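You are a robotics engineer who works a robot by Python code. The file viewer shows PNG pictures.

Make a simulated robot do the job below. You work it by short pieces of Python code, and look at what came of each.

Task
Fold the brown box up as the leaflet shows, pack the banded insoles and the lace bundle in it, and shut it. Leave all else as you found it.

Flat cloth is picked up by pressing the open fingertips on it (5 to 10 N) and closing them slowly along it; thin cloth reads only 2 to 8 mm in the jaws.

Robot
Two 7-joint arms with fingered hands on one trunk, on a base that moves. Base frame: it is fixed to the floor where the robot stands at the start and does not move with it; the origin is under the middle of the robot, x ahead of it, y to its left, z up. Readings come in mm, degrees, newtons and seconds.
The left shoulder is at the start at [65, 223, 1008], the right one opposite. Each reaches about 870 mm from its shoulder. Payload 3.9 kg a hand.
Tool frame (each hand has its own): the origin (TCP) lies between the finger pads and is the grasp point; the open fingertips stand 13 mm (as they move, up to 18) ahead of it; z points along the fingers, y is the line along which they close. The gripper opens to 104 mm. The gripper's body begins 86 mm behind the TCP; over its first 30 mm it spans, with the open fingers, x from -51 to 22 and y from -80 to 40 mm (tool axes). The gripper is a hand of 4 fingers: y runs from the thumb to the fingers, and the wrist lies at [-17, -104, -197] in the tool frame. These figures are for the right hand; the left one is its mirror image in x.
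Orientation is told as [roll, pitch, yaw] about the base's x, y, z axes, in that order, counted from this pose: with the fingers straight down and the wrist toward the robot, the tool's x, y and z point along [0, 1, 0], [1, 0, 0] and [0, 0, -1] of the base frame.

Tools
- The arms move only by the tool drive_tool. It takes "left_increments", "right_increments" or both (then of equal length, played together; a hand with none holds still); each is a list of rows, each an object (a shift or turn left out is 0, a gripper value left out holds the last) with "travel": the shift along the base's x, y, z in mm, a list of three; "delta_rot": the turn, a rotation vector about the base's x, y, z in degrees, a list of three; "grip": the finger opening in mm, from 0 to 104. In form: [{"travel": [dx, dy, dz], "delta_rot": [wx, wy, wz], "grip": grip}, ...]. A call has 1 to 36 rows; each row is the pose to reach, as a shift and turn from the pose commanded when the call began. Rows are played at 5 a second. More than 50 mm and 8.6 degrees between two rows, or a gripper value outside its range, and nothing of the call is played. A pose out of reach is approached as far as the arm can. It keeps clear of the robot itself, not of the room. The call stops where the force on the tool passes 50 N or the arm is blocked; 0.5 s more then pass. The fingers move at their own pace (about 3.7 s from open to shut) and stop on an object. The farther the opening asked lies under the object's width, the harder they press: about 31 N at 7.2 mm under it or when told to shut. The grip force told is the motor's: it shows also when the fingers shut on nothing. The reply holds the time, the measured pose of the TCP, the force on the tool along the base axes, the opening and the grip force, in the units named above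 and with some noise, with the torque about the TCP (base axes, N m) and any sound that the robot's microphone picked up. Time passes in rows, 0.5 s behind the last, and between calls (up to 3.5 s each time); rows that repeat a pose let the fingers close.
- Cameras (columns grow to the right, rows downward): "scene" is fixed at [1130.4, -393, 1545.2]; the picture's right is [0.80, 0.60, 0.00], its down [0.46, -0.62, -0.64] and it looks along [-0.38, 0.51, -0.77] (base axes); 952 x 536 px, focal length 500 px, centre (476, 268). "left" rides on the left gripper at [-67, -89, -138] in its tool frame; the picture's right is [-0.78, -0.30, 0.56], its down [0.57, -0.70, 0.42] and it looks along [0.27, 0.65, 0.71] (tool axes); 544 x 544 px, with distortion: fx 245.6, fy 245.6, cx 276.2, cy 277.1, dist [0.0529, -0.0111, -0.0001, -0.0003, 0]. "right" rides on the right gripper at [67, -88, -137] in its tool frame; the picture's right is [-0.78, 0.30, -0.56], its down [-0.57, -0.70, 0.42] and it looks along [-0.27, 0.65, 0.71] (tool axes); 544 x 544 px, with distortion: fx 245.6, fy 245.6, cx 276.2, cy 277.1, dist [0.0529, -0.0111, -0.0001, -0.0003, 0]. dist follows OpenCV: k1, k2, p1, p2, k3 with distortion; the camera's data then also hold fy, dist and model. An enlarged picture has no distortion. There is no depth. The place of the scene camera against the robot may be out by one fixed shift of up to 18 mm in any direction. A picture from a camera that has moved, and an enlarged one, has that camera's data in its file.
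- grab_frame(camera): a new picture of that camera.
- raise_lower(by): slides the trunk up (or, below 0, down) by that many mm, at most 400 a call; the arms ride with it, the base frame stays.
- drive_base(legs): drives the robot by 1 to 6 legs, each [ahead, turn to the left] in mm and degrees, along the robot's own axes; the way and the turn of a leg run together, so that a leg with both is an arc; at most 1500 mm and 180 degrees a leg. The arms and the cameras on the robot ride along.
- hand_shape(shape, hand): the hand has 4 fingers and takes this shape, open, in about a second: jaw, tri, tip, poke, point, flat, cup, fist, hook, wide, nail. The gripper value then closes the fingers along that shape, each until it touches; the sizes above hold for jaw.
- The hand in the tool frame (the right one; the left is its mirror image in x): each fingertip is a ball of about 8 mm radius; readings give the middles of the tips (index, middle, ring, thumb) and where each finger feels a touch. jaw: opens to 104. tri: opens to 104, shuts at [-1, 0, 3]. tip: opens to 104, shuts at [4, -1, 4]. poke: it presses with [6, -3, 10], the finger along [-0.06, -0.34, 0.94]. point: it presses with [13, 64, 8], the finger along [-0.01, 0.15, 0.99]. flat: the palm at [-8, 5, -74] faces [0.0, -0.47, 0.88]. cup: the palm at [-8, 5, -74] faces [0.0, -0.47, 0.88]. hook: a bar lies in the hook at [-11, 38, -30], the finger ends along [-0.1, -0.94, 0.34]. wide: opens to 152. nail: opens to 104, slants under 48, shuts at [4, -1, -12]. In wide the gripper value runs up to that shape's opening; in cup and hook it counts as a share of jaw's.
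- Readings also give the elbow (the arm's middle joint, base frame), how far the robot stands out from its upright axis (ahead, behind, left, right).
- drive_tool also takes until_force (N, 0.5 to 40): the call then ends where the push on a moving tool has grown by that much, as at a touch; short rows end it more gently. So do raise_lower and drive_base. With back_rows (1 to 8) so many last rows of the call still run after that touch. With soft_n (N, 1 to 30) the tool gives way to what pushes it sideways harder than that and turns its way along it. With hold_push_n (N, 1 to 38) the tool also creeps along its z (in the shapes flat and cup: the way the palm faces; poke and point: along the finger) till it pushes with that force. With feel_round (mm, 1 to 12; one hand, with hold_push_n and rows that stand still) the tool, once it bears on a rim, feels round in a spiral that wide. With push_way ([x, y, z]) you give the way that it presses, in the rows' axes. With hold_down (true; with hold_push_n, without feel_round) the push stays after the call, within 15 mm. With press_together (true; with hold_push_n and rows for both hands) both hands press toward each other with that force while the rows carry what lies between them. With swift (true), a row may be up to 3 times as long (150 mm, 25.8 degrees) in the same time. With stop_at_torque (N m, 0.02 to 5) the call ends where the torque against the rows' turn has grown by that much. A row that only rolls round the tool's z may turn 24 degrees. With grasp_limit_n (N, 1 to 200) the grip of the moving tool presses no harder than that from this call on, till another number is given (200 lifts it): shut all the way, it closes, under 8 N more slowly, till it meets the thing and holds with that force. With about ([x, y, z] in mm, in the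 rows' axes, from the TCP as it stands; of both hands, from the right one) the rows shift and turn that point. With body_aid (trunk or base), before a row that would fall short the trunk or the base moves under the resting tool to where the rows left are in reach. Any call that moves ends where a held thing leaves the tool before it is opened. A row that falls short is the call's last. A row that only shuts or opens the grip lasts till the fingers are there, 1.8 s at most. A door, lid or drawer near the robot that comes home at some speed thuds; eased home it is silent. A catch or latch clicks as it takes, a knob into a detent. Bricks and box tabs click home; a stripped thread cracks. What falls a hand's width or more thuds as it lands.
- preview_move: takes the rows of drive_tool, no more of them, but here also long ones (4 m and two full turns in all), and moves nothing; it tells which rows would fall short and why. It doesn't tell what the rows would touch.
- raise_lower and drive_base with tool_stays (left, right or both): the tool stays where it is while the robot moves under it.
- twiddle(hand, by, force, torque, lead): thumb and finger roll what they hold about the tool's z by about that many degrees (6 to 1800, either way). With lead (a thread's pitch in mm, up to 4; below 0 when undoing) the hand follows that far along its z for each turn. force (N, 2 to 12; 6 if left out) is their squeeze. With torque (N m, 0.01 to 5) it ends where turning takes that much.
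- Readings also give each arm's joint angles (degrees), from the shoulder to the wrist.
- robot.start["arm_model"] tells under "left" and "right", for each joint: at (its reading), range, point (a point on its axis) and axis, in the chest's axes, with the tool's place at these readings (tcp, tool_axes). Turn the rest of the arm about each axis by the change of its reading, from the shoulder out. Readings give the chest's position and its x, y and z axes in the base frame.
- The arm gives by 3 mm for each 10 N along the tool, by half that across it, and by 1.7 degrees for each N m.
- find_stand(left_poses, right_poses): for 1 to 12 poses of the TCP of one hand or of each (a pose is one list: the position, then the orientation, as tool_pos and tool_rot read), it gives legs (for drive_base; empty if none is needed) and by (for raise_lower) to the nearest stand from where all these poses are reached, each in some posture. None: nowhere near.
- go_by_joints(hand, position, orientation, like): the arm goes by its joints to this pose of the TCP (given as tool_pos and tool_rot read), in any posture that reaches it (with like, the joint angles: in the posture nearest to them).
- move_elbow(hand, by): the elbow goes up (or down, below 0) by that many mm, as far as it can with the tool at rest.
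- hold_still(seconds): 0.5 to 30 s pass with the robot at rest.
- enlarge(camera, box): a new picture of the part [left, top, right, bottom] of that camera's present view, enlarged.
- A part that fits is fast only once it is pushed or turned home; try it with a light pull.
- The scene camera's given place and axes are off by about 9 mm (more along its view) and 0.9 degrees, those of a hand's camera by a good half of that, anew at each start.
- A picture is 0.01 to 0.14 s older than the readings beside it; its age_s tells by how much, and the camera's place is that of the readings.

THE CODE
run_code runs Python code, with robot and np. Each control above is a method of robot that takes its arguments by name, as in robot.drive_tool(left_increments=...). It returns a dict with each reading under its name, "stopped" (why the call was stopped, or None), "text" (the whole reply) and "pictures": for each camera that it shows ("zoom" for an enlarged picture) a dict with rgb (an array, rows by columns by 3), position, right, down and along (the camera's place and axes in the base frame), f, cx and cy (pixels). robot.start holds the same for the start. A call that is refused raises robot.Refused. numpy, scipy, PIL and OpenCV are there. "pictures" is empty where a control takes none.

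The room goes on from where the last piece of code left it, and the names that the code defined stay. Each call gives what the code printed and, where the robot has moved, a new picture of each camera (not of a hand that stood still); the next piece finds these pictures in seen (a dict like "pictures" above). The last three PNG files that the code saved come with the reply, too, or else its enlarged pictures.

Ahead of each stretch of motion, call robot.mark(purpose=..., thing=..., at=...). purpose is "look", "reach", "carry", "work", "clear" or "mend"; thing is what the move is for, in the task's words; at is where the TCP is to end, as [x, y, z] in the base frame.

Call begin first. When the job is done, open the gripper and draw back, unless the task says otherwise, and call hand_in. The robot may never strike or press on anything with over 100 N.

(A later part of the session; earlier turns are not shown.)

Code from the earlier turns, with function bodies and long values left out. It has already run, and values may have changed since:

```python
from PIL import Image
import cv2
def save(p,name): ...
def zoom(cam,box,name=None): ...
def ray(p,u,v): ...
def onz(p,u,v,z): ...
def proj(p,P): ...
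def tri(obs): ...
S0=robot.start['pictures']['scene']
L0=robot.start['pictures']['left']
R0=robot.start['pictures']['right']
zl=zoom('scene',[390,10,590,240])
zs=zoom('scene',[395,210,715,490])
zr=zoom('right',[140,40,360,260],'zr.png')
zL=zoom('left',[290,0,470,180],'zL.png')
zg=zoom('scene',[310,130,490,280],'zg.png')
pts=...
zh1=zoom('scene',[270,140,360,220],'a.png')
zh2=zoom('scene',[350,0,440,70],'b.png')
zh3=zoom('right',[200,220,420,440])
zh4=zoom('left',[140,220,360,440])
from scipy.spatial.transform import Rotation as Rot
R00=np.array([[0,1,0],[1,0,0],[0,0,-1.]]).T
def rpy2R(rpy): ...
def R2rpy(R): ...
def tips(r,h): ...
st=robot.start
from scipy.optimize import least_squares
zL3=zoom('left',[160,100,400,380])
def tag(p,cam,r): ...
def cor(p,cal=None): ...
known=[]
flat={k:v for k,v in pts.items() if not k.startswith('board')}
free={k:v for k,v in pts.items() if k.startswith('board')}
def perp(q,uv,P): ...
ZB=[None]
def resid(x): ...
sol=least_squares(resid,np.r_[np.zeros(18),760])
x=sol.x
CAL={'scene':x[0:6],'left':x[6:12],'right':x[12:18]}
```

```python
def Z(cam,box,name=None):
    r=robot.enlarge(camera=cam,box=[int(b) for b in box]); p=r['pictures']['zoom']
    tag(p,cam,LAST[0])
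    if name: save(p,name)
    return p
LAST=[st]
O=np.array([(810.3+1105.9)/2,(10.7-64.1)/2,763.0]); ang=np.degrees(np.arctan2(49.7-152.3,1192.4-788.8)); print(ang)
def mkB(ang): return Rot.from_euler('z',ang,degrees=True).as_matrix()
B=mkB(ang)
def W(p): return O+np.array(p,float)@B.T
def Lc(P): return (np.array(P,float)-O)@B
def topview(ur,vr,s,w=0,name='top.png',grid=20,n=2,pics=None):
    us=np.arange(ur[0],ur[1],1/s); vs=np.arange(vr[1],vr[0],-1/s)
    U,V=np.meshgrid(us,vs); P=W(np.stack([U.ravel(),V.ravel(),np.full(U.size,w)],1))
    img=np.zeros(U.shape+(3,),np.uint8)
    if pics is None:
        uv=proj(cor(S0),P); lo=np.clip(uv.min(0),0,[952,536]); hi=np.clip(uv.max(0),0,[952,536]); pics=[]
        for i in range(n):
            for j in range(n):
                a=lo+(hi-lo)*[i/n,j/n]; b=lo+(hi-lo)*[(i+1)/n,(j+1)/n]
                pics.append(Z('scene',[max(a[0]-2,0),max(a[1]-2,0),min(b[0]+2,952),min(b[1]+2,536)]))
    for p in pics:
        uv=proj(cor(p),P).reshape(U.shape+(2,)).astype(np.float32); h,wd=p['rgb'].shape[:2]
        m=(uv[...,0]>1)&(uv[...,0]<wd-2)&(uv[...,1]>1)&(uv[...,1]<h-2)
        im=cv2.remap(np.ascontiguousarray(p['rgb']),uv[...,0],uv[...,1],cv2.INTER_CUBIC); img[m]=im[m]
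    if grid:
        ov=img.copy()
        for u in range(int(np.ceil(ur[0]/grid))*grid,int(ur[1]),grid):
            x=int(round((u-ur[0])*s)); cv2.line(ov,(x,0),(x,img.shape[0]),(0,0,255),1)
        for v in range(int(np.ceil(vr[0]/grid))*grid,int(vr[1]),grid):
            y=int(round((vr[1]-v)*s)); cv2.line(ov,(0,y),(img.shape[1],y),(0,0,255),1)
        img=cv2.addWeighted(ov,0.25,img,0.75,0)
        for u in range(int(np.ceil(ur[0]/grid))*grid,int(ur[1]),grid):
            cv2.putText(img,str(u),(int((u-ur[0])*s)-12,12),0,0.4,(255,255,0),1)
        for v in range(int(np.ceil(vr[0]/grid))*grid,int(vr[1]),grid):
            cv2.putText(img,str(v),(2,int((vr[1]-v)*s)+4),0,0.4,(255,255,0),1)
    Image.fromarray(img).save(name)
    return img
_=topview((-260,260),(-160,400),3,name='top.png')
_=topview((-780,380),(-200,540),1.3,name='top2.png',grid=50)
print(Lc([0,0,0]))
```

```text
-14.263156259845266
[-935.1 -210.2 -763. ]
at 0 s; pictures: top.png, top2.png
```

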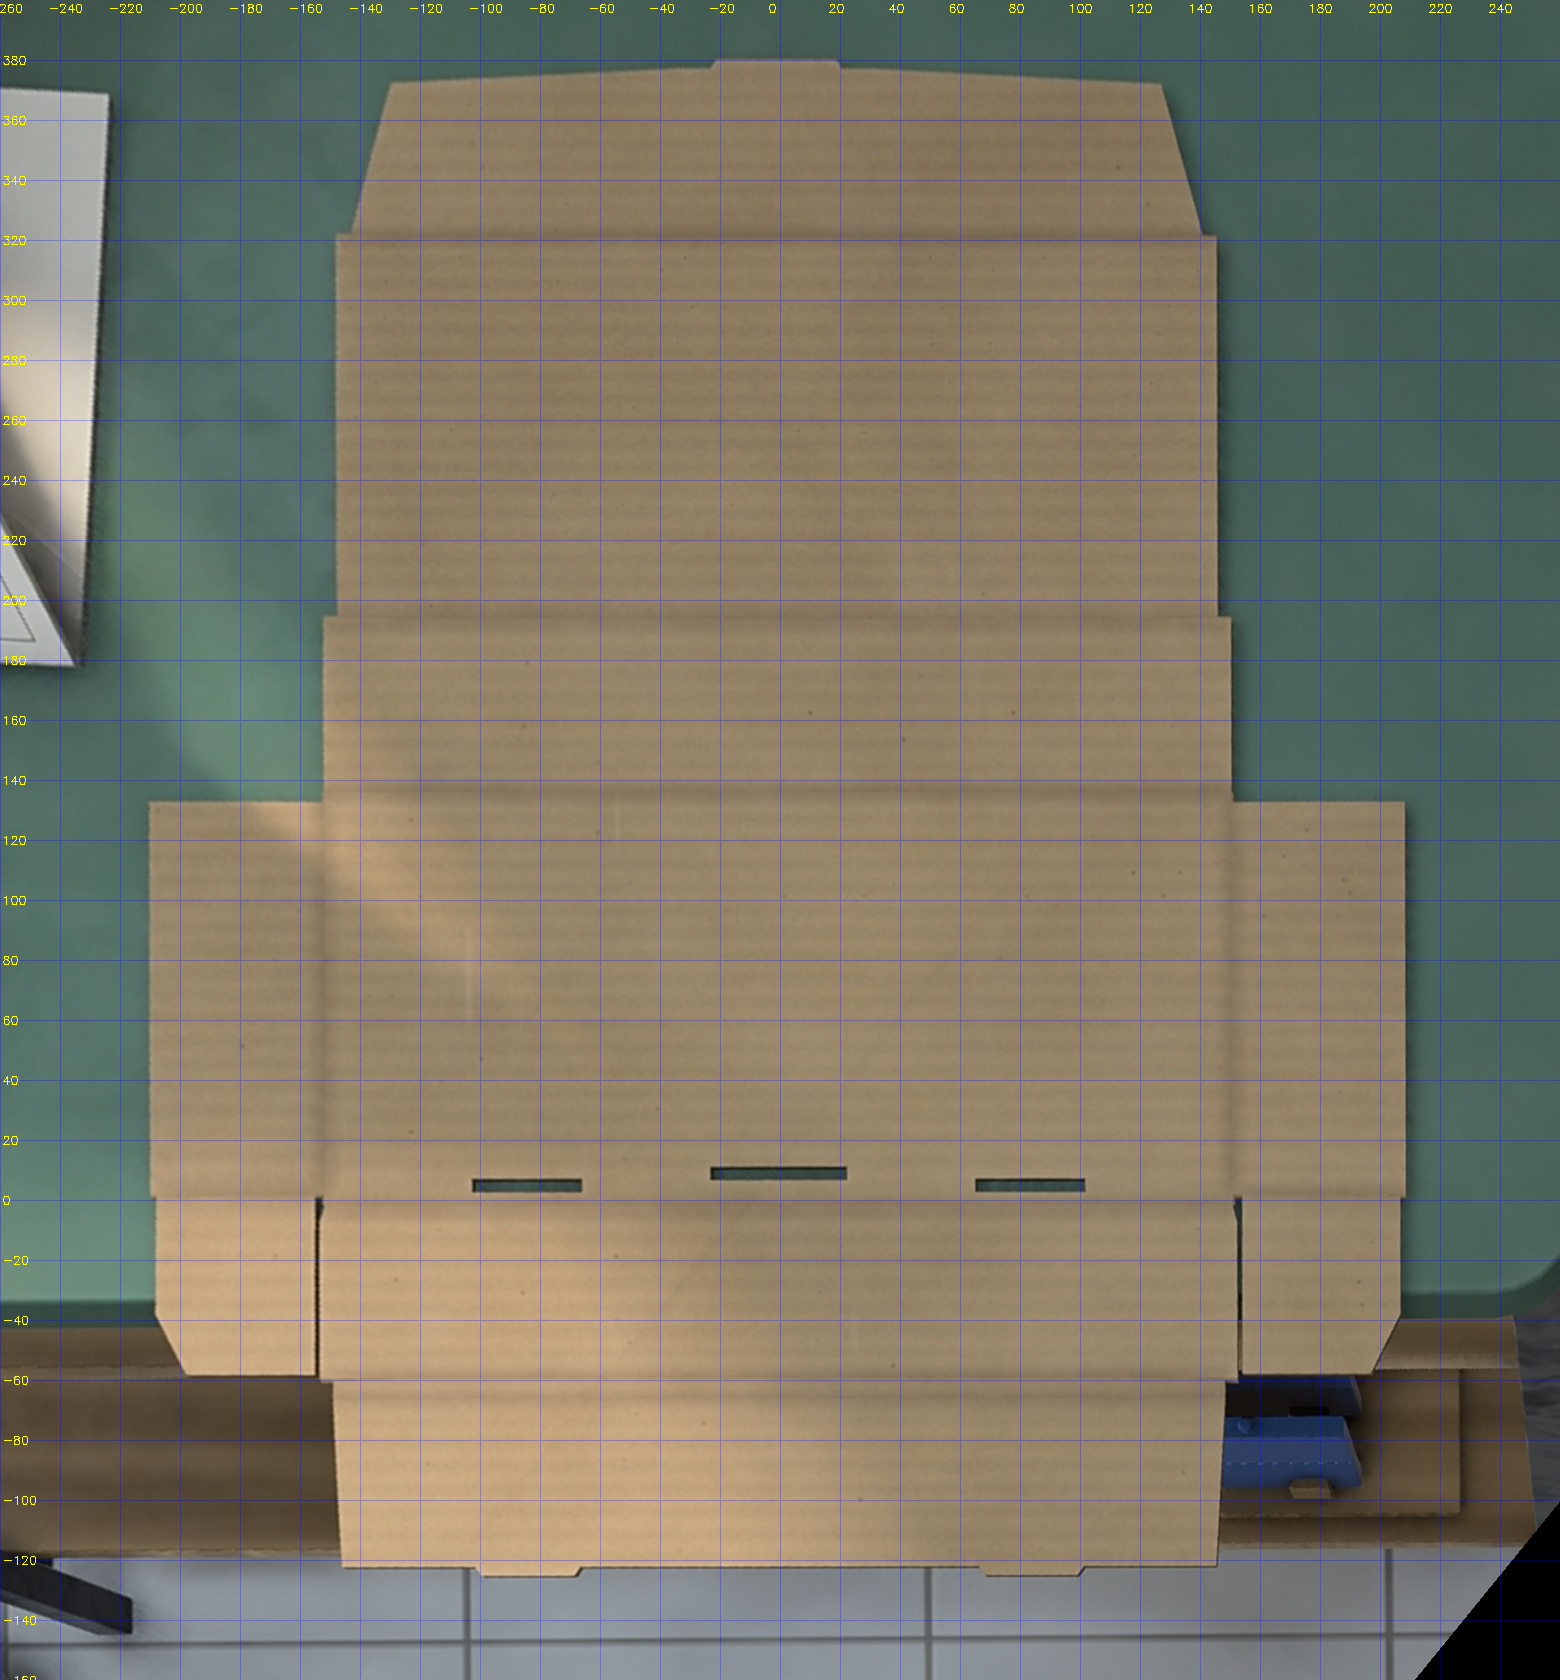

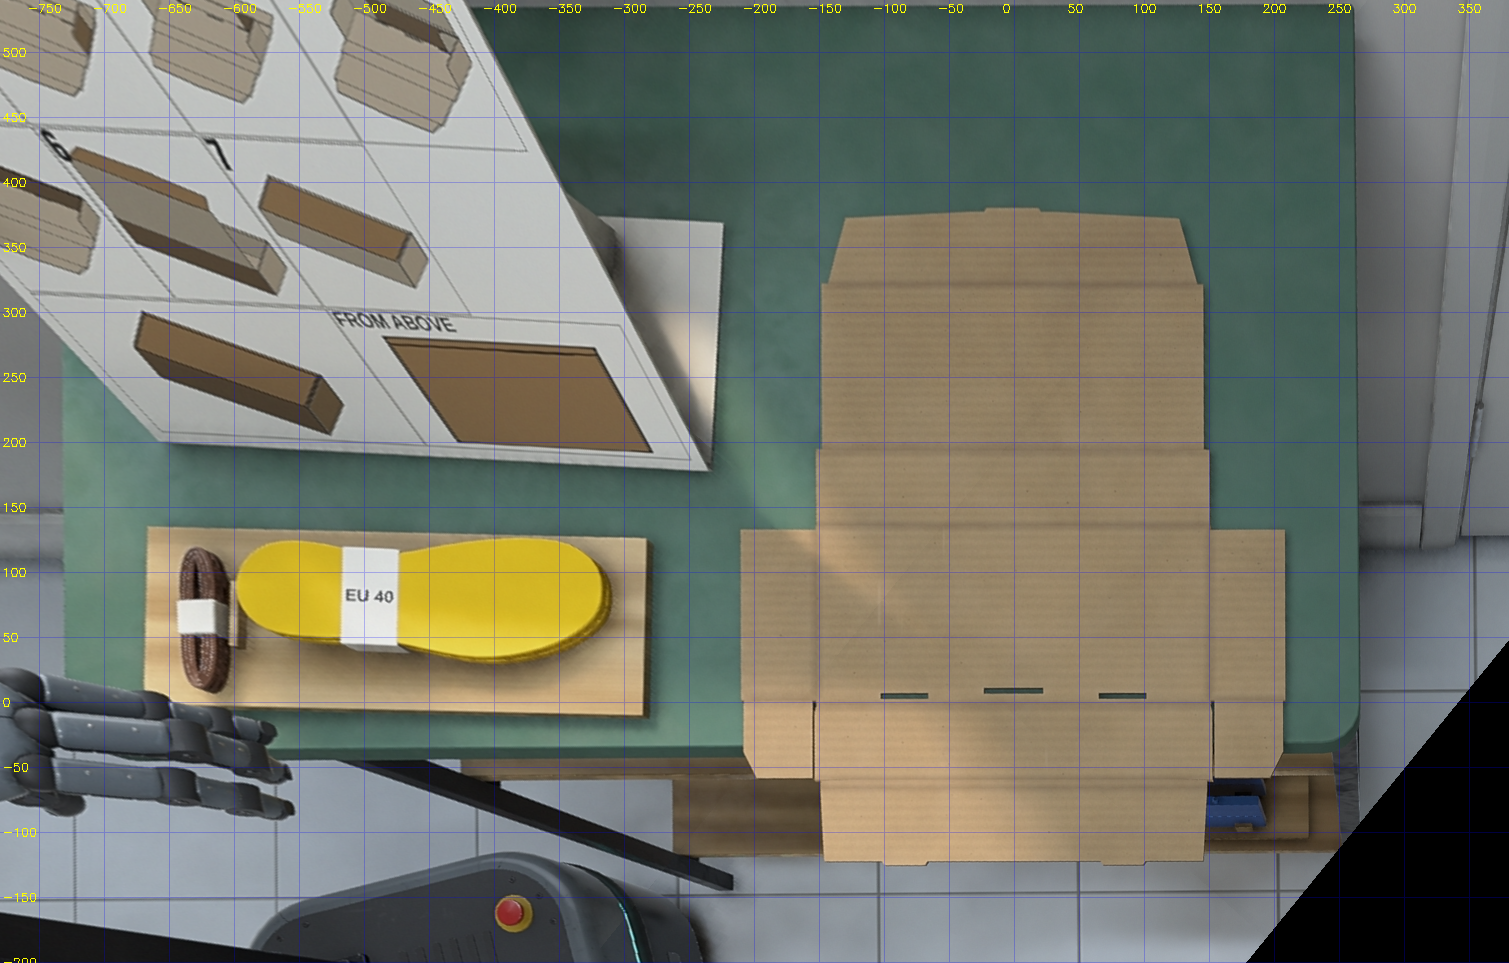

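```python
_=topview((-1500,400),(-1100,400),0.7,w=-763,name='floor.png',grid=100,pics=[S0])
zb=Z('scene',[150,180,450,400],'base.png')
for uv in [(373,322),(140,322),(108,358),(50,290)]: print(uv,Lc(onz(cor(S0),*uv,0)))
print(Lc(cor(S0)['position']))
zz=Z('scene',[480,400,720,536],'corner.png')
```

```text
(373, 322) [-720.9   31.6 -763. ]
(140, 322) [-1249.2  -621.   -763. ]
(108, 358) [-1165.5  -750.   -763. ]
(50, 290) [-1612.1  -840.8  -763. ]
[ 278.5 -315.   764. ]
at 0 s; pictures: floor.png, base.png, corner.png
```

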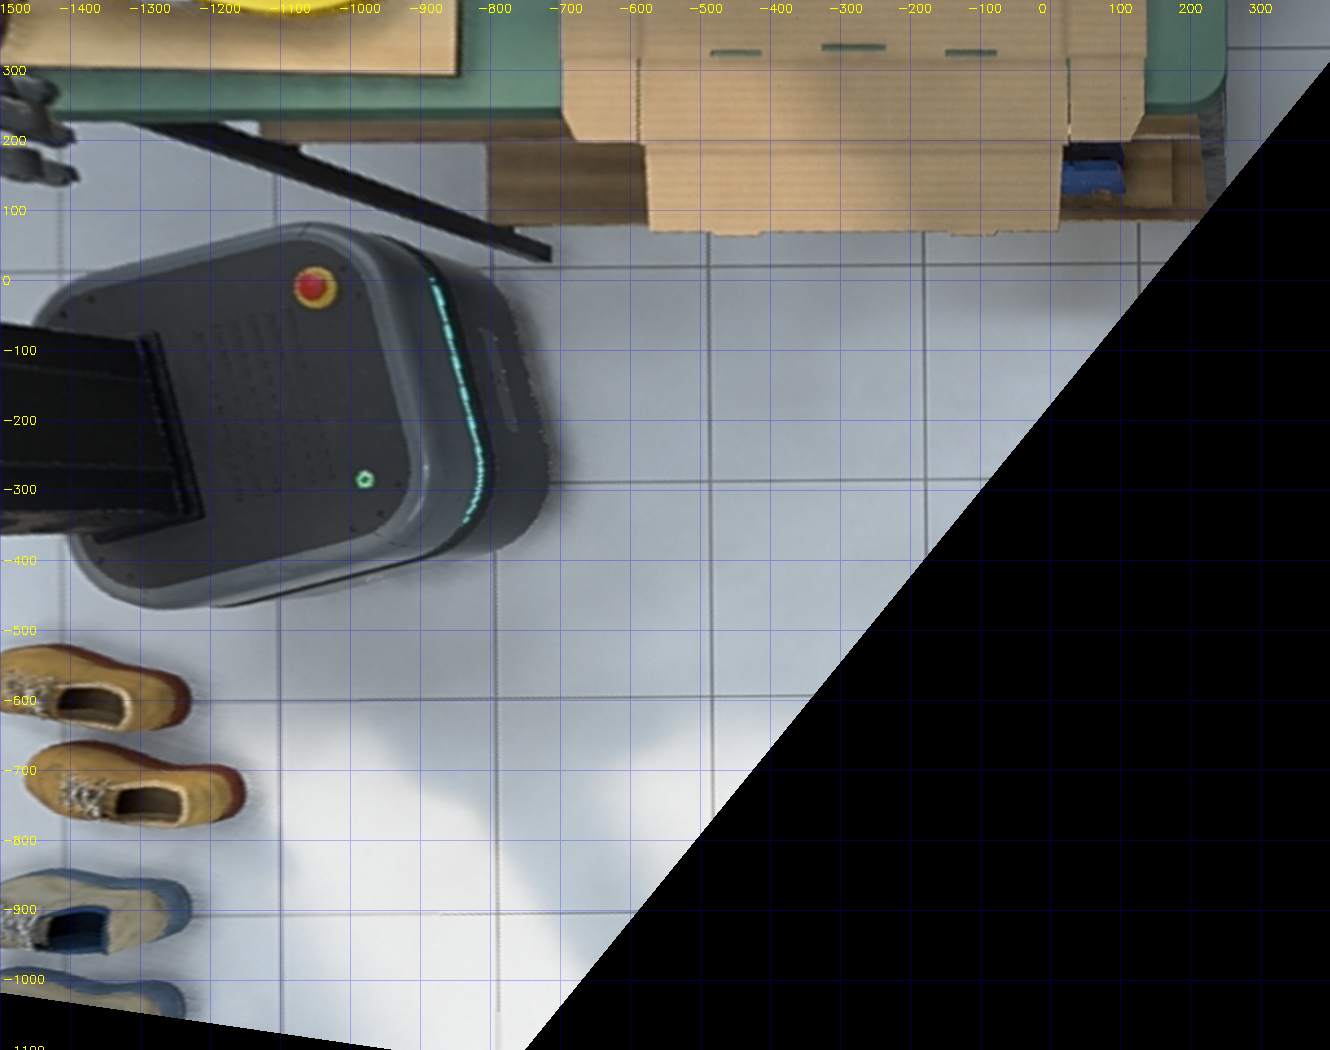

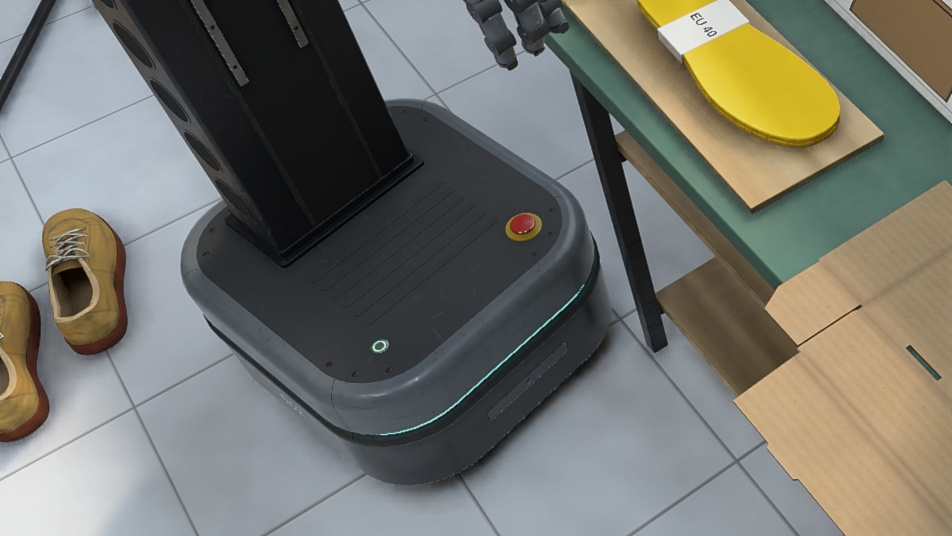

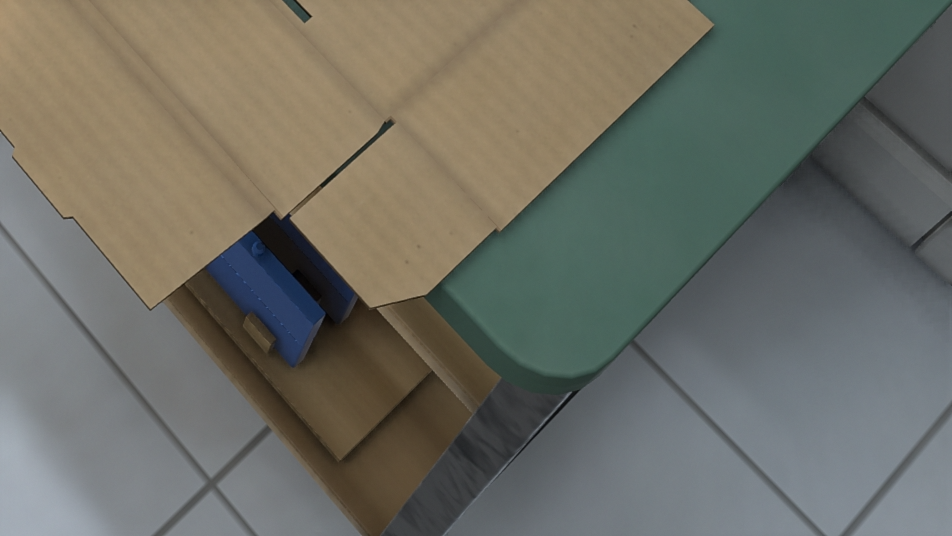

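```python
for uv in [(390,410),(420,490),(455,480),(398,222),(292,118)]: print(uv,Lc(onz(cor(R0),*uv,0)))
AM=robot.start['arm_model']
def rod(a,t):
    K=np.array([[0,-a[2],a[1]],[a[2],0,-a[0]],[-a[1],a[0],0]]);return np.eye(3)+np.sin(t)*K+(1-np.cos(t))*K@K
AMn={h:{k:np.array(v,float) for k,v in AM[h].items()} for h in AM}
def fk(h,q):
    m=AMn[h];R=np.eye(3);t=np.zeros(3);ps=[];ax=[]
    for i in range(7):
        a=m['axis'][i]/np.linalg.norm(m['axis'][i]);p=m['point'][i]
        ps.append(R@p+t);ax.append(R@a)
        Ri=rod(a,np.radians(q[i]-m['at'][i]));t=R@(p-Ri@p)+t;R=R@Ri
    return R@m['tcp']+t,R@m['tool_axes'].T,np.array(ps),np.array(ax)
def ik(h,P,Rm,q0,it=60):
    m=AMn[h];lo=m['range'][:,0]+3;hi=m['range'][:,1]-3;q=np.array(q0,float);mid=(lo+hi)/2;hf=(hi-lo)/2
    for k in range(it):
        p,R,ps,ax=fk(h,q)
        e=np.r_[(P-p)/300,Rot.from_matrix(Rm@R.T).as_rotvec()]
        J=np.vstack([np.cross(ax,p-ps).T/300,ax.T])
        Jp=J.T@np.linalg.inv(J@J.T+1e-3*np.eye(6))
        g=-((q-mid)/hf)**7*0.08 if k<it-15 else np.zeros(7)
        dq=Jp@e+(np.eye(7)-Jp@J)@g
        dq*=min(1,0.3/max(1e-9,np.abs(dq).max()))
        q=np.clip(q+np.degrees(dq),lo,hi)
    p,R,ps,ax=fk(h,q)
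    return q,np.linalg.norm(P-p),np.degrees(Rot.from_matrix(Rm@R.T).magnitude()),ps
def nrm(a): a=np.array(a,float);return a/np.linalg.norm(a)
def Ryz(y,z):
    z=nrm(z);y=np.array(y,float);y=nrm(y-z*(y@z));return np.stack([np.cross(y,z),y,z],1)
def Rax(a,d): return Rot.from_rotvec(nrm(a)*d,degrees=True).as_matrix()
U_,V_,W_=np.eye(3)
RD=Ryz(V_,-W_)
def interp(keys,ds=30,da=8):
    out=[]
    for (p0,R0_),(p1,R1_) in zip(keys[:-1],keys[1:]):
        rv=Rot.from_matrix(R1_@R0_.T).as_rotvec();n=int(max(1,np.ceil(np.linalg.norm(np.array(p1)-p0)/ds),np.ceil(np.degrees(np.linalg.norm(rv))/da)))
        for i in range(1,n+1): out.append((np.array(p0)+(np.array(p1)-p0)*i/n,Rot.from_rotvec(rv*i/n).as_matrix()@R0_,i==n))
    return out
def simpath(h,stand,keys,q0=None,verbose=True):
    C=np.array(stand[:3],float);Rc=Rax(W_,stand[3]);q=np.array(AM[h]['at'] if q0 is None else q0)
    p,R,_,_=fk(h,q);keys=[(C+Rc@p,Rc@R)]+list(keys);mx=0
    for P,Rm,key in interp(keys):
        q,e,er,ps=ik(h,Rc.T@(P-C),Rc.T@Rm,q,30);mx=max(mx,e)
        if key and verbose: print(h[0],np.round(P),'q',np.round(q),'err %.0f %.0f max %.0f'%(e,er,mx),'elb',np.round(C+Rc@ps[3]),'wr',np.round(C+Rc@ps[5]));mx=0
    return q
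def earpose(s,th,ph,al,r=36,L=46,back=0):
    # s=+1 right, -1 left ; pinch point on ear, wall angle th, ear angle ph, hand slant al
    H=np.array([s*152.-0.5,1,-1.5])
    Rw=Rax(V_,-s*th);Re=Rax(U_,-ph)
    Rm=Rw@Re@Ryz(W_,[-s*np.sin(np.radians(al)),np.cos(np.radians(al)),0])
    return H+Rw@Re@np.array([s*r,-L,0])-back*Rm[:,2],Rm
for stand in [(-30,-480,245,90),(-30,-420,300,90)]:
    print(stand)
    for h,s in(('right',1),('left',-1)):
        keys=[earpose(s,0,0,45,back=50),earpose(s,0,0,45),earpose(s,60,0,45),earpose(s,115,0,45),earpose(s,90,0,45),earpose(s,90,55,45),earpose(s,90,115,45)]
        simpath(h,stand,keys)
```

```text
(390, 410) [  424.6 -1306.3  -763. ]
(420, 490) [  179.9 -1617.4  -763. ]
(455, 480) [  421.6 -1928.8  -763. ]
(398, 222) [2621.  -880.6 -763. ]
(292, 118) [2209.2  768.5 -763. ]
(-30, -480, 245, 90)
r [223. -80.  -1.] q [-63. 144.   1.  24. -63. 112. 169.] err 508 168 max 584 elb [ 395. -260.  374.] wr [624.  -5. 394.]
r [188. -45.  -2.] q [ 111.  123. -144.  138.   36.   80.  -33.] err 302 61 max 504 elb [ 468. -441.  312.] wr [ 359. -133.  184.]
r [170. -45.  30.] q [ 45. 115. -91. 141.  56.  32. -31.] err 33 3 max 33 elb [ 467. -401.  342.] wr [ 355. -165.  106.]
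r [136. -45.  31.] q [ 54. 128. -73. 141.  39. -34. -19.] err 316 34 max 316 elb [ 442. -452.  387.] wr [ 352. -131.  275.]
r [152. -45.  34.] q [  84.  114. -120.  141.  -29.    1.   43.] err 21 2 max 289 elb [ 469. -399.  335.] wr [ 266. -165.  183.]
r [114. -25.  35.] q [ 45.  63. -73. 141.   3. -97.  39.] err 42 6 max 155 elb [ 415. -232.  164.] wr [  76. -153.  167.]
r [110.  20.  35.] q [ 115.   35. -118.  113.   86.  -98.  102.] err 0 0 max 16 elb [ 212. -129.  396.] wr [-50. -21. 185.]
l [-224.  -80.   -2.] q [  13.  -20.   68.   99.  -81.  102. -169.] err 158 97 max 158 elb [-177. -341.  -28.] wr [-491. -202.  -29.]
l [-188.  -45.   -2.] q [  15.  -20.   67.  103.  -85.   97. -169.] err 199 93 max 199 elb [-176. -329.  -24.] wr [-485. -184.    5.]
l [-170.  -45.   30.] q [  -9.   21.   12.  120.  -91.   65. -169.] err 73 107 max 160 elb [-361. -428.  -24.] wr [-361. -127.  139.]
l [-137.  -45.   31.] q [ 145.   53. -139.  139. -135.   27. -155.] err 0 0 max 68 elb [-331. -239.  507.] wr [-168. -172.  212.]
l [-152.  -45.   34.] q [ 129.   92. -139.  141. -148.   13. -168.] err 16 2 max 18 elb [-492. -307.  398.] wr [-262. -163.  186.]
l [-115.  -25.   35.] q [ 115.   48. -106.  131. -131.   82. -114.] err 0 0 max 59 elb [-330. -149.  407.] wr [ -71. -184.  185.]
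l [-111.   20.   35.] q [ 118.   22. -118.   82.  -89.   97.  -99.] err 0 0 max 0 elb [-203. -129.  390.] wr [ 49. -21. 185.]
(-30, -420, 300, 90)
r [223. -80.  -1.] q [  46.   73. -133.  106.   57.  112.  -24.] err 11 3 max 576 elb [ 449. -219.  238.] wr [ 374. -208. -106.]
r [188. -45.  -2.] q [  25.   74. -100.  107.   52.   98.  -17.] err 0 0 max 0 elb [ 459. -271.  209.] wr [ 338. -172. -106.]
r [170. -45.  30.] q [ 18. 113. -78. 141.  57.  39. -45.] err 48 5 max 48 elb [ 469. -339.  391.] wr [ 366. -163.  103.]
r [136. -45.  31.] q [  11.  144.   -5.  141.  161.   23. -112.] err 330 39 max 348 elb [ 364. -350.  535.] wr [275. -68. 349.]
r [152. -45.  34.] q [  52.  141.  -73.  141.  161.   -2. -134.] err 285 29 max 326 elb [ 410. -436.  469.] wr [ 418. -151.  267.]
r [114. -25.  35.] q [167. 144. -36. 141. 161. -85. -12.] err 562 54 max 633 elb [ 457. -405.  267.] wr [ 294. -502.  561.]
r [110.  20.  35.] q [  85.   61.  -96.  136.   61. -112.  115.] err 58 17 max 542 elb [ 364. -101.  348.] wr [ 37. -31. 237.]
l [-224.  -80.   -2.] q [  13.  -20.   80.   95.  -81.  112. -169.] err 189 98 max 189 elb [-179. -284.   26.] wr [-510. -205.  -15.]
l [-188.  -45.   -2.] q [  26.  -20.   87.   61.  -84.  112. -169.] err 168 125 max 221 elb [-174. -230.   45.] wr [-411.  -91. -159.]
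l [-170.  -45.   30.] q [ -21.   11.   14.  121.  -91.   70. -169.] err 82 121 max 141 elb [-311. -433.   27.] wr [-371. -114.  136.]
l [-137.  -45.   31.] q [ 121.   60. -125.  141. -146.   48. -156.] err 66 8 max 121 elb [-385. -129.  481.] wr [-166. -127.  215.]
l [-152.  -45.   34.] q [  85.  105. -108.  141. -161.   19. -169.] err 126 14 max 127 elb [-526. -293.  391.] wr [-315. -120.  179.]
l [-115.  -25.   35.] q [ 107.   37. -107.  135. -138.   93. -102.] err 0 0 max 160 elb [-292.  -59.  417.] wr [ -71. -184.  185.]
l [-111.   20.   35.] q [ 115.   18. -119.   90.  -87.   95.  -87.] err 0 0 max 0 elb [-189.  -64.  428.] wr [ 49. -21. 185.]
at 0 s; pictures: none, as the robot has not moved
```

```python
import time
def ik(h,P,Rm,q0,it=40,mg=3):
    m=AMn[h];lo=m['range'][:,0]+mg;hi=m['range'][:,1]-mg;q=np.clip(np.array(q0,float),lo,hi);mid=(lo+hi)/2;hf=(hi-lo)/2
    for k in range(it):
        p,R,ps,ax=fk(h,q)
        e=np.r_[(P-p)/300,Rot.from_matrix(Rm@R.T).as_rotvec()]
        J=np.vstack([np.cross(ax,p-ps).T/300,ax.T])
        g=-((q-mid)/hf)**9*0.1 if k<it-5 else np.zeros(7)
        act=np.ones(7)
        for _ in range(3):
            Ja=J*act;Jp=Ja.T@np.linalg.inv(Ja@Ja.T+2e-3*np.eye(6))
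            dq=(Jp@e+(np.eye(7)-Jp@Ja)@g)*act
            dq*=min(1,0.3/max(1e-9,np.abs(dq).max()))
            bad=((q<=lo+1e-6)&(dq<0))|((q>=hi-1e-6)&(dq>0))
            if not bad.any(): break
            act[bad]=0
        q=np.clip(q+np.degrees(dq),lo,hi)
    p,R,ps,ax=fk(h,q)
    return q,np.linalg.norm(P-p),np.degrees(Rot.from_matrix(Rm@R.T).magnitude()),ps
for e in (5,30,60,100,141):
    q=np.array(AM['right']['at']);q[3]=e;_,_,ps,_=fk('right',q);print(e,np.linalg.norm(ps[5]-ps[1]))
rng=np.random.default_rng(0)
def margin(h,q):
    m=AMn[h];return min((q-m['range'][:,0]).min(),(m['range'][:,1]-q).min())
def allik(h,stand,P,Rm,n=12):
    C=np.array(stand[:3],float);Rc=Rax(W_,stand[3]);m=AMn[h];out=[]
    for i in range(n):
        q,e,er,ps=ik(h,Rc.T@(np.array(P)-C),Rc.T@Rm,rng.uniform(m['range'][:,0],m['range'][:,1])*0.7,40)
        if e<2 and er<1: out.append((margin(h,q),q,C+Rc@ps[3]))
    return sorted(out,key=lambda a:-a[0])
t=time.time()
stand=(-30,-560,330,90)
for name,k in dict(default=((100,50,60),RD),flat=earpose(1,0,0,45),mid=earpose(1,55,0,45),up=earpose(1,90,0,45),over=earpose(1,120,0,45),e45=earpose(1,90,50,60),ear=earpose(1,90,115,70)).items():
    print(name)
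    for mg,q,el in allik('right',stand,*k)[:7]: print('  %.0f'%mg,np.round(q),np.round(el))
print(time.time()-t)
```

```text
5 632.579349430849
30 613.3780185760545
60 552.4848484296372
100 414.70912013239695
141 224.5936427903582
default
  36 [  62.   60.  -61.   97. -128.   65. -124.] [ 387. -262.  300.]
  25 [ 110.   55. -122.   95. -106.   37. -105.] [ 317. -236.  467.]
  24 [  43.   48.  -35.   98. -140.   76. -137.] [ 371. -283.  213.]
  21 [ 24.  -2. -12. 102.  -8. -90.  17.] [ 164. -347.   76.]
flat
  39 [  0.  35. -32.  71.  12.  76.  25.] [ 345. -465.   84.]
  38 [  4.  43. -44.  74.  25.  77.  17.] [ 374. -448.  106.]
  37 [ -2.  20. -13.  66. -11.  78.  37.] [ 288. -474.   56.]
  28 [ -0.   5.   9.  61. -36.  84.  48.] [ 225. -462.   43.]
  27 [  -1.    4.   26.   77.  134.  -84. -111.] [ 227. -470.   42.]
  25 [  1.   2.  15.  61. -42.  86.  51.] [ 212. -456.   42.]
  18 [  5.  -5.  30.  59. -57.  92.  55.] [ 179. -436.   44.]
mid
  47 [-10.  28.   1.  97. -68.  56.  55.] [ 330. -514.   75.]
  46 [-11.  38.  -7.  98. -55.  48.  50.] [ 370. -514.  101.]
  46 [-10.  41.  -9.  98. -51.  46.  48.] [ 381. -513.  110.]
  36 [ -4.  69. -34. 108.  -1.  30.  13.] [ 457. -479.  209.]
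  32 [ -7.   9.  16.  96. -87.  73.  59.] [ 248. -497.   45.]
  26 [ -10.   12.   14.  118.   89.  -69. -100.] [ 263. -513.   49.]
  4 [  80.   82. -124.   99. -123.  -51.  168.] [ 441. -331.  380.]
up
  30 [  -5.   21.    7.  114. -118.   69.   75.] [ 300. -488.   60.]
  30 [ 19.  83. -45. 114. -77.  16.  86.] [ 472. -417.  287.]
  29 [  -4.    8.   13.  115. -126.   78.   69.] [ 239. -484.   43.]
  23 [ 41.  90. -78. 121. -27.  -0.  40.] [ 471. -396.  336.]
  23 [ 41.  90. -78. 121. -27.  -1.  39.] [ 471. -396.  336.]
  17 [ 36.  90. -73. 127.   2.  -6.   9.] [ 473. -403.  329.]
  13 [ -6.  12.  -3. 131.  45. -76. -89.] [ 254. -494.   46.]
over
  23 [  40.   71.  -51.  121. -130.   55.  128.] [ 441. -342.  273.]
  23 [  47.   74.  -59.  121. -129.   52.  132.] [ 441. -332.  297.]
  17 [ -2.  -1. -19. 127.   1. -88. -98.] [ 178. -473.   40.]
  15 [ -1.   9. -22. 129.   7. -87. -89.] [ 228. -465.   43.]
  12 [ 10.  44. -36. 132.  23. -74. -59.] [ 381. -416.  120.]
  11 [  85.   76. -118.  133.   18.  -40.   -2.] [ 420. -301.  390.]
e45
  22 [  2.   5. -25. 122. -10. -79. -25.] [ 205. -451.   42.]
  21 [  1.  -2. -22. 122. -13. -78. -31.] [ 173. -459.   42.]
  20 [  6.  18. -29. 124.  -4. -79. -13.] [ 266. -434.   54.]
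  20 [  8.  24. -32. 124.  -1. -78.  -8.] [ 293. -424.   65.]
  18 [ 14.  39. -39. 126.   5. -76.   7.] [ 355. -395.  107.]
  15 [ 38.  63. -65. 129.  13. -67.  35.] [ 423. -333.  232.]
  14 [  78.   71. -108.  130.   14.  -56.   61.] [ 410. -283.  364.]
ear
  29 [ 106.   38. -118.   86. -104.   72.  -89.] [ 241. -198.  441.]
  14 [  26.   -7.  -20.   88.  -38. -101.   36.] [ 134. -344.   83.]
  14 [  25.   -9.  -19.   88.  -39. -100.   35.] [ 129. -346.   83.]
  14 [ 25.  -9. -19.  88. -40. -99.  35.] [ 125. -347.   83.]
  13 [ 25. -10. -18.  88. -40. -99.  35.] [ 124. -348.   83.]
  13 [ 25. -10. -18.  88. -41. -99.  34.] [ 121. -349.   83.]
  11 [  25.   -3.   -9.  102.  144.  104. -161.] [ 162. -339.   81.]
0.7459800243377686
at 0 s; pictures: none, as the robot has not moved
```

```python
QN=[24,15,-12,102,0,-80,17]
def yawR(a): return Rax(W_,a)@RD
for stand in [(-30,-460,400,90),(-30,-480,350,90)]:
    print(stand)
    s=1
    keys=[earpose(s,0,0,45,back=50),earpose(s,0,0,45),earpose(s,60,0,45),earpose(s,115,0,45),earpose(s,90,0,45),earpose(s,90,55,45),earpose(s,90,115,45),
      ((60,95,12),yawR(70)),((130,220,65),Ryz(-W_,(-.7,.7,0))),((125,130,110),Ryz((0,.7,-.7),(-.9,.3,.3))),((120,150,220),Ryz(V_,(-1,0,-.3))),((120,105,175),Rax(U_,110)@Ryz(V_,(-1,0,-.3)))]
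    simpath('right',stand,keys,q0=[0,4,26,77,134,-84,-111])
    s=-1
    keys=[((-70,80,12),yawR(-60)),((-230,-80,70),earpose(s,60,0,45)[1]),earpose(s,0,0,45,back=50),earpose(s,0,0,45),earpose(s,60,0,45),earpose(s,115,0,45),earpose(s,90,0,45),earpose(s,90,55,45),earpose(s,90,115,45),
      ((-90,-150,-70),Rax(W_,-45)@Rax(U_,55)@RD),((-50,-60,90),Rax(W_,-20)@Rax(U_,30)@RD),((-40,5,25),RD),((-490,70,25),RD),((-620,65,20),yawR(90))]
    simpath('left',stand,keys,q0=QN)
```

```text
(-30, -460, 400, 90)
r [223. -80.  -2.] q [ -13.    3.   33.   73.  136. -102. -114.] err 0 0 max 0 elb [ 222. -435.  114.] wr [ 374. -207. -106.]
r [188. -45.  -2.] q [ -10.    0.   30.   72.  133.  -98. -116.] err 0 0 max 0 elb [ 210. -416.  111.] wr [ 338. -172. -106.]
r [170. -45.  30.] q [ -29.   13.   10.  125.   92.  -66. -114.] err 0 0 max 0 elb [ 255. -514.  143.] wr [ 335. -172.  108.]
r [136. -45.  31.] q [-26.  14. -28. 138.   5. -69. -90.] err 0 0 max 0 elb [ 246. -502.  136.] wr [ 167. -172.  212.]
r [152. -45.  34.] q [ -30.   15.   -8.  139.   46.  -62. -100.] err 0 0 max 0 elb [ 257. -521.  146.] wr [ 256. -172.  185.]
r [114. -25.  35.] q [-28.   1. -38. 121. -49. -52. -16.] err 0 0 max 0 elb [ 171. -508.  133.] wr [  70. -184.  185.]
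r [110.  20.  35.] q [  10.  -12.  -30.   81.  -61. -103.   33.] err 0 0 max 0 elb [ 114. -317.  130.] wr [-50. -20. 185.]
r [60. 95. 12.] q [ 21.  20. -21.  97.  51. -79. -39.] err 0 0 max 0 elb [ 274. -254.  154.] wr [164.  75. 209.]
r [130. 220.  65.] q [  56.   64.  -92.   90.   24.    2. -127.] err 0 0 max 0 elb [ 409. -192.  346.] wr [257.  69. 169.]
r [125. 130. 110.] q [   3.   37.  -21.   84.  -50.   33. -141.] err 0 0 max 0 elb [ 357. -348.  164.] wr [296. -14. 114.]
r [120. 150. 220.] q [  15.   26.    4.   85.  -89.   58. -167.] err 0 0 max 0 elb [ 318. -282.  160.] wr [313.  45. 260.]
r [120. 105. 175.] q [  53.   45.  -81.   41. -138. -107. -145.] err 0 0 max 141 elb [ 341. -155.  289.] wr [313. 103.  63.]
l [-70.  80.  12.] q [ 20.  21. -31. 103.  41. -71. -19.] err 0 0 max 0 elb [-335. -262.  150.] wr [-169.   42.  209.]
l [-230.  -80.   70.] q [ -40.   40.    7.  134.  113.  -45. -116.] err 0 0 max 0 elb [-428. -549.  226.] wr [-396. -207.  148.]
l [-224.  -80.   -2.] q [ -17.   -1.   25.   78.  135.  -97. -118.] err 0 0 max 0 elb [-257. -453.  116.] wr [-375. -207. -106.]
l [-188.  -45.   -2.] q [ -13.   -3.   23.   77.  133.  -93. -121.] err 0 0 max 0 elb [-247. -431.  112.] wr [-339. -172. -106.]
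l [-170.  -45.   30.] q [ -31.   13.   -0.  129.   85.  -58. -111.] err 0 0 max 0 elb [-312. -522.  146.] wr [-336. -172.  108.]
l [-137.  -45.   31.] q [-23.  12. -38. 134.  -6. -69. -83.] err 0 0 max 0 elb [-288. -486.  127.] wr [-168. -172.  212.]
l [-152.  -45.   34.] q [-29.  17. -21. 139.  33. -57. -90.] err 0 0 max 0 elb [-319. -514.  144.] wr [-257. -172.  185.]
l [-115.  -25.   35.] q [-23.   0. -45. 115. -55. -59.  -7.] err 0 0 max 0 elb [-227. -483.  125.] wr [ -71. -184.  185.]
l [-111.   20.   35.] q [  16.  -16.  -34.   72.  -59. -108.   39.] err 0 0 max 0 elb [-151. -296.  143.] wr [ 49. -21. 185.]
l [ -90. -150.  -70.] q [  22.   55.  -98.   91. -115.  -64.  158.] err 0 0 max 0 elb [-468. -295.  228.] wr [-258. -294.  -43.]
l [-50. -60.  90.] q [ 19.  55. -79. 134. -41. -64.  88.] err 0 0 max 0 elb [-467. -299.  225.] wr [-130. -232.  208.]
l [-40.   5.  25.] q [ 26.  31. -65. 117.   0. -87.  75.] err 0 0 max 0 elb [-369. -245.  173.] wr [-57. -99. 221.]
l [-490.   70.   25.] q [  6.  87. -37. 105.  50. -28.  41.] err 0 0 max 0 elb [-540. -352.  369.] wr [-507.  -34.  222.]
l [-620.   65.   20.] q [ 18.  65. -32.  82.  32. -84. 108.] err 0 0 max 0 elb [-502. -296.  281.] wr [-515.   48.  216.]
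(-30, -480, 350, 90)
r [223. -80.  -2.] q [ -15.   -1.   33.   86.  135.  -95. -106.] err 0 0 max 0 elb [ 205. -464.   64.] wr [ 374. -207. -106.]
r [188. -45.  -2.] q [ -12.   -2.   30.   85.  132.  -91. -109.] err 0 0 max 0 elb [ 196. -446.   62.] wr [ 338. -172. -106.]
r [170. -45.  30.] q [ -26.   16.   11.  130.   91.  -65. -104.] err 0 0 max 0 elb [ 272. -519.   91.] wr [ 335. -172.  108.]
r [136. -45.  31.] q [ -21.   -2.  -24.  140.    2.  -83. -101.] err 0 0 max 1 elb [ 170. -490.   71.] wr [ 167. -172.  212.]
r [152. -45.  34.] q [ -19.  -20.    2.  141.   31.  -93. -114.] err 1 0 max 3 elb [  94. -464.   82.] wr [ 256. -171.  185.]
r [114. -25.  35.] q [-20.   1. -38. 126. -44. -63. -21.] err 0 0 max 6 elb [ 175. -490.   71.] wr [  70. -184.  185.]
r [110.  20.  35.] q [  16.  -14.  -27.   83.  -62. -106.   27.] err 0 0 max 0 elb [ 104. -312.   90.] wr [-50. -20. 185.]
r [60. 95. 12.] q [ 27.  21. -20.  98.  53. -83. -35.] err 0 0 max 0 elb [ 275. -247.  120.] wr [164.  75. 209.]
r [130. 220.  65.] q [  70.   66. -103.   94.   37.    3. -131.] err 0 0 max 0 elb [ 404. -195.  347.] wr [257.  69. 169.]
r [125. 130. 110.] q [   8.   46.  -27.   89.  -43.   27. -137.] err 0 0 max 0 elb [ 391. -343.  148.] wr [296. -14. 114.]
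r [120. 150. 220.] q [  22.   32.    1.   84.  -86.   57. -161.] err 0 0 max 0 elb [ 340. -273.  137.] wr [313.  45. 260.]
r [120. 105. 175.] q [  58.   49.  -82.   46. -136. -103. -142.] err 0 0 max 171 elb [ 354. -171.  267.] wr [313. 103.  63.]
l [-70.  80.  12.] q [ 25.  22. -29. 103.  45. -76. -17.] err 0 0 max 0 elb [-334. -253.  116.] wr [-169.   42.  209.]
l [-230.  -80.   70.] q [ -36.   37.   12.  140.  106.  -48. -103.] err 0 0 max 0 elb [-422. -558.  162.] wr [-396. -207.  148.]
l [-224.  -80.   -2.] q [ -20.   -3.   24.   91.  135.  -90. -112.] err 0 0 max 0 elb [-246. -484.   68.] wr [-375. -207. -106.]
l [-188.  -45.   -2.] q [ -16.   -5.   21.   89.  132.  -86. -114.] err 0 0 max 0 elb [-239. -463.   64.] wr [-339. -172. -106.]
l [-170.  -45.   30.] q [ -27.   17.    0.  134.   82.  -57. -101.] err 0 0 max 0 elb [-330. -524.   93.] wr [-336. -172.  108.]
l [-137.  -45.   31.] q [-18.   3. -35. 137.  -6. -80. -88.] err 0 0 max 0 elb [-250. -477.   67.] wr [-168. -172.  212.]
l [-152.  -45.   34.] q [ -25.  -16.  -14.  141.   24.  -83. -107.] err 0 0 max 0 elb [-165. -494.   85.] wr [-257. -172.  185.]
l [-115.  -25.   35.] q [-15.  -0. -46. 119. -49. -69. -13.] err 0 0 max 0 elb [-229. -464.   65.] wr [ -71. -184.  185.]
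l [-111.   20.   35.] q [  22.  -18.  -30.   74.  -60. -111.   33.] err 0 0 max 0 elb [-142. -294.  105.] wr [ 49. -21. 185.]
l [ -90. -150.  -70.] q [  20.   63.  -90.  102. -116.  -56.  158.] err 0 0 max 0 elb [-492. -326.  206.] wr [-258. -294.  -43.]
l [-50. -60.  90.] q [ 21.  55. -73. 140. -31. -67.  80.] err 0 0 max 0 elb [-466. -305.  180.] wr [-130. -232.  208.]
l [-40.   5.  25.] q [ 29.  29. -59. 119.   5. -92.  71.] err 0 0 max 0 elb [-358. -248.  129.] wr [-57. -99. 221.]
l [-490.   70.   25.] q [  2.  81. -19. 106.  58. -42.  29.] err 0 0 max 0 elb [-536. -378.  294.] wr [-507.  -34.  222.]
l [-620.   65.   20.] q [ 22.  65. -29.  82.  33. -89. 104.] err 0 0 max 0 elb [-502. -301.  242.] wr [-515.   48.  216.]
at 0 s; pictures: none, as the robot has not moved
```

```python
def legs_end(s,legs):
    u,v,a=s
    for d,t in legs:
        n=50
        for i in range(n):
            a+=t/n/2;u+=d/n*np.cos(np.radians(a));v+=d/n*np.sin(np.radians(a));a+=t/n/2
    return np.array([u,v,a])
s0=np.r_[Lc([0,0,0])[:2],-ang]
f=lambda x:legs_end(s0,[(50,x[0]),(x[1],0),(330,90+ang-x[0])])[:2]-[-30,-500]
xx=least_squares(f,[-45,600]).x
legs=[[50,float(xx[0])],[float(xx[1]),0],[330,float(90+ang-xx[0])]]
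print(legs,legs_end(s0,legs[:1]),legs_end(s0,legs[:2]),legs_end(s0,legs))
def show(r,hs=('left','right')):
    LAST[0]=r
    print('t',r.get('clock'),'stopped:',r['stopped'])
    for h in hs:
        Rm=B.T@rpy2R(r[h+'_tool_rot'])
        print(h,'P',Lc(r[h+'_tool_pos']),'y',np.round(Rm[:,1],2).tolist(),'z',np.round(Rm[:,2],2).tolist(),'F',np.array(r[h+'_ft_force'])@B,'T',np.round(np.array(r[h+'_ft_torque'])@B,2).tolist(),'gap',r[h+'_finger_gap'],'gf',r[h+'_grasp_force'])
        print('   q',np.round(r[h+'_joint angles']),'elb',np.round(Lc(r[h+'_elbow'])),'tips',np.round(Lc(tips(r,h)),1).tolist())
    known_=('clock','left_tool','right_tool','left_ft','right_ft','left_finger_gap','right_finger_gap','left_fingertips','right_fingertips','left_grasp','right_grasp','left_shape','right_shape','left_joint','right_joint','left_elbow','right_elbow','trunk travel','robot x','stands out','chest')
    for l in r['text'].splitlines():
        if not l.startswith(known_): print('  >',l)
robot.mark(purpose='reach',thing='brown box',at=W([-60,80,12]).tolist())
r=robot.raise_lower(by=125);show(r,())
r=robot.drive_base(legs=legs);show(r)
print(r['robot x, y, heading'],Lc(r['chest position']))
```

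```text
[[50, -47.7223830784936], [742.739915393758, 0], [330, 123.45922681864835]] [-887.3 -218.3  -33.5] [-267.6 -627.8  -33.5] [ -30. -500.   90.]
t 2.2 stopped: None
t 5.1 stopped: stopped in leg 1: the robot was blocked (the scanner: something stands in the base's way); the commanded pose is now the measured one
left P [-630.6  198.3  356.4] y [0.99, 0.17, -0.0] z [-0.0, -0.0, -1.0] F [-0.3 -0.1  0. ] T [0.0, 0.02, 0.02] gap 103.8 gf 0.0
   q [ -14.   76.   58.  124.  -91.  100. -160.] elb [-969.  301.  325.] tips [[-570.9, 196.7, 353.9], [-572.8, 218.6, 351.6], [-577.6, 243.3, 356.3], [-690.2, 188.3, 355.5]]
right P [-428.1 -155.7  302.9] y [0.99, 0.17, 0.0] z [-0.0, 0.0, -1.0] F [-0.5 -0.3  0.7] T [0.03, 0.01, 0.01] gap 103.9 gf 0.1
   q [  83.   56.  -51.  110. -113.   95. -113.] elb [-539. -525.  425.] tips [[-371.6, -134.0, 299.3], [-367.0, -156.5, 299.6], [-363.3, -180.3, 303.7], [-486.6, -165.3, 301.8]]
  > stops so far: 1
  > stopped in leg 1: the robot was blocked (the scanner: something stands in the base's way); the commanded pose is now the measured one
[0.2, 0.6, -4.5] [-930.9 -210.1  370.3]
at 5 s; pictures: scene, right, left
```

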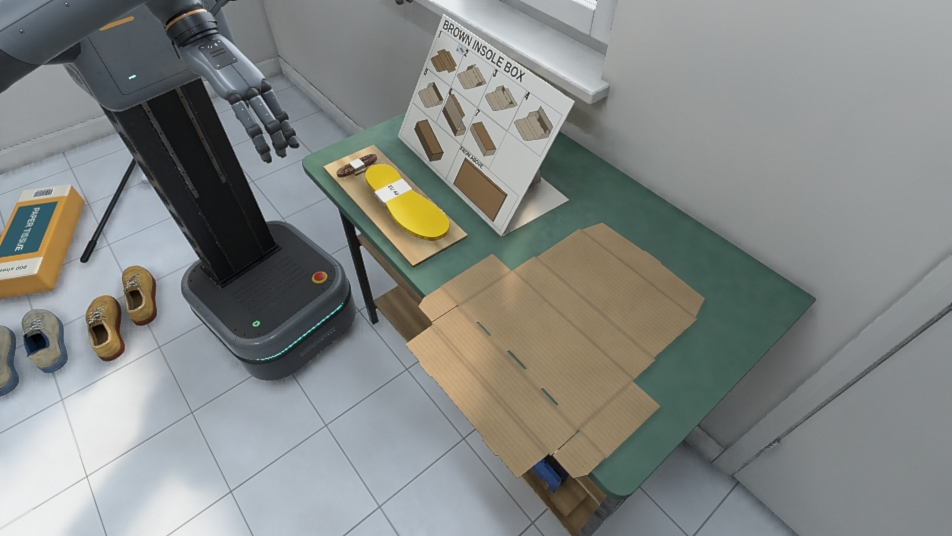

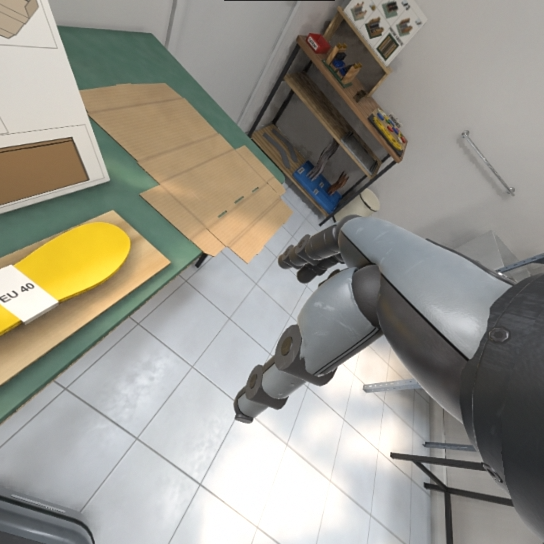

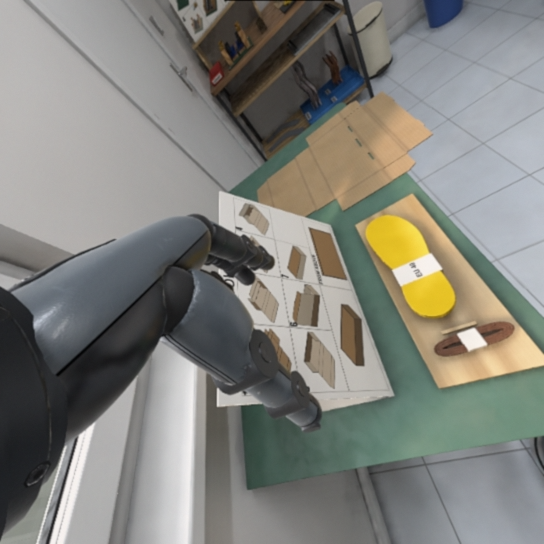

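```python
s0=np.r_[Lc(r['chest position'])[:2],-ang+r['robot x, y, heading'][2]]
f=lambda x:legs_end(s0,[(-70,x[0]),(x[1],0),(330,90-s0[2]-x[0])])[:2]-[-30,-500]
xx=least_squares(f,[-45,600]).x
legs=[[-70,float(xx[0])],[float(xx[1]),0],[330,float(90-s0[2]-xx[0])]]
print(legs,legs_end(s0,legs[:1]),legs_end(s0,legs[:2]),legs_end(s0,legs))
r=robot.drive_base(legs=legs);show(r)
print(r['robot x, y, heading'],Lc(r['chest position']))
```

```text
[[-70, -40.59960775701492], [852.0710805714955, 0], [330, 120.83645149716966]] [-998.3 -197.6  -30.8] [-266.7 -634.4  -30.8] [ -30. -500.   90.]
t 7.8 stopped: stopped in leg 1: the robot was blocked (the scanner: something stands in the base's way); the commanded pose is now the measured one
left P [-620.6  188.8  356.7] y [0.99, 0.14, 0.0] z [0.0, 0.0, -1.0] F [0.1 0.  0.2] T [-0.0, -0.02, -0.01] gap 103.8 gf 0.0
   q [ -14.   76.   58.  124.  -91.  100. -160.] elb [-955.  304.  324.] tips [[-560.9, 185.5, 354.3], [-562.1, 207.4, 352.0], [-566.3, 232.2, 356.7], [-680.4, 180.6, 355.7]]
right P [-430.  -172.8  303.7] y [0.99, 0.14, 0.0] z [0.0, 0.0, -1.0] F [-0.1  0.8 -0.8] T [0.0, 0.0, 0.02] gap 103.9 gf 0.1
   q [  83.   56.  -51.  110. -113.   95. -113.] elb [-553. -537.  424.] tips [[-372.8, -152.9, 300.1], [-368.9, -175.5, 300.4], [-365.9, -199.5, 304.6], [-488.7, -180.6, 302.6]]
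  > stops so far: 2
  > stopped in leg 1: the robot was blocked (the scanner: something stands in the base's way); the commanded pose is now the measured one
[3.0, -4.0, -6.4] [-932.4 -210.   369.1]
at 8 s; pictures: scene, right, left
```

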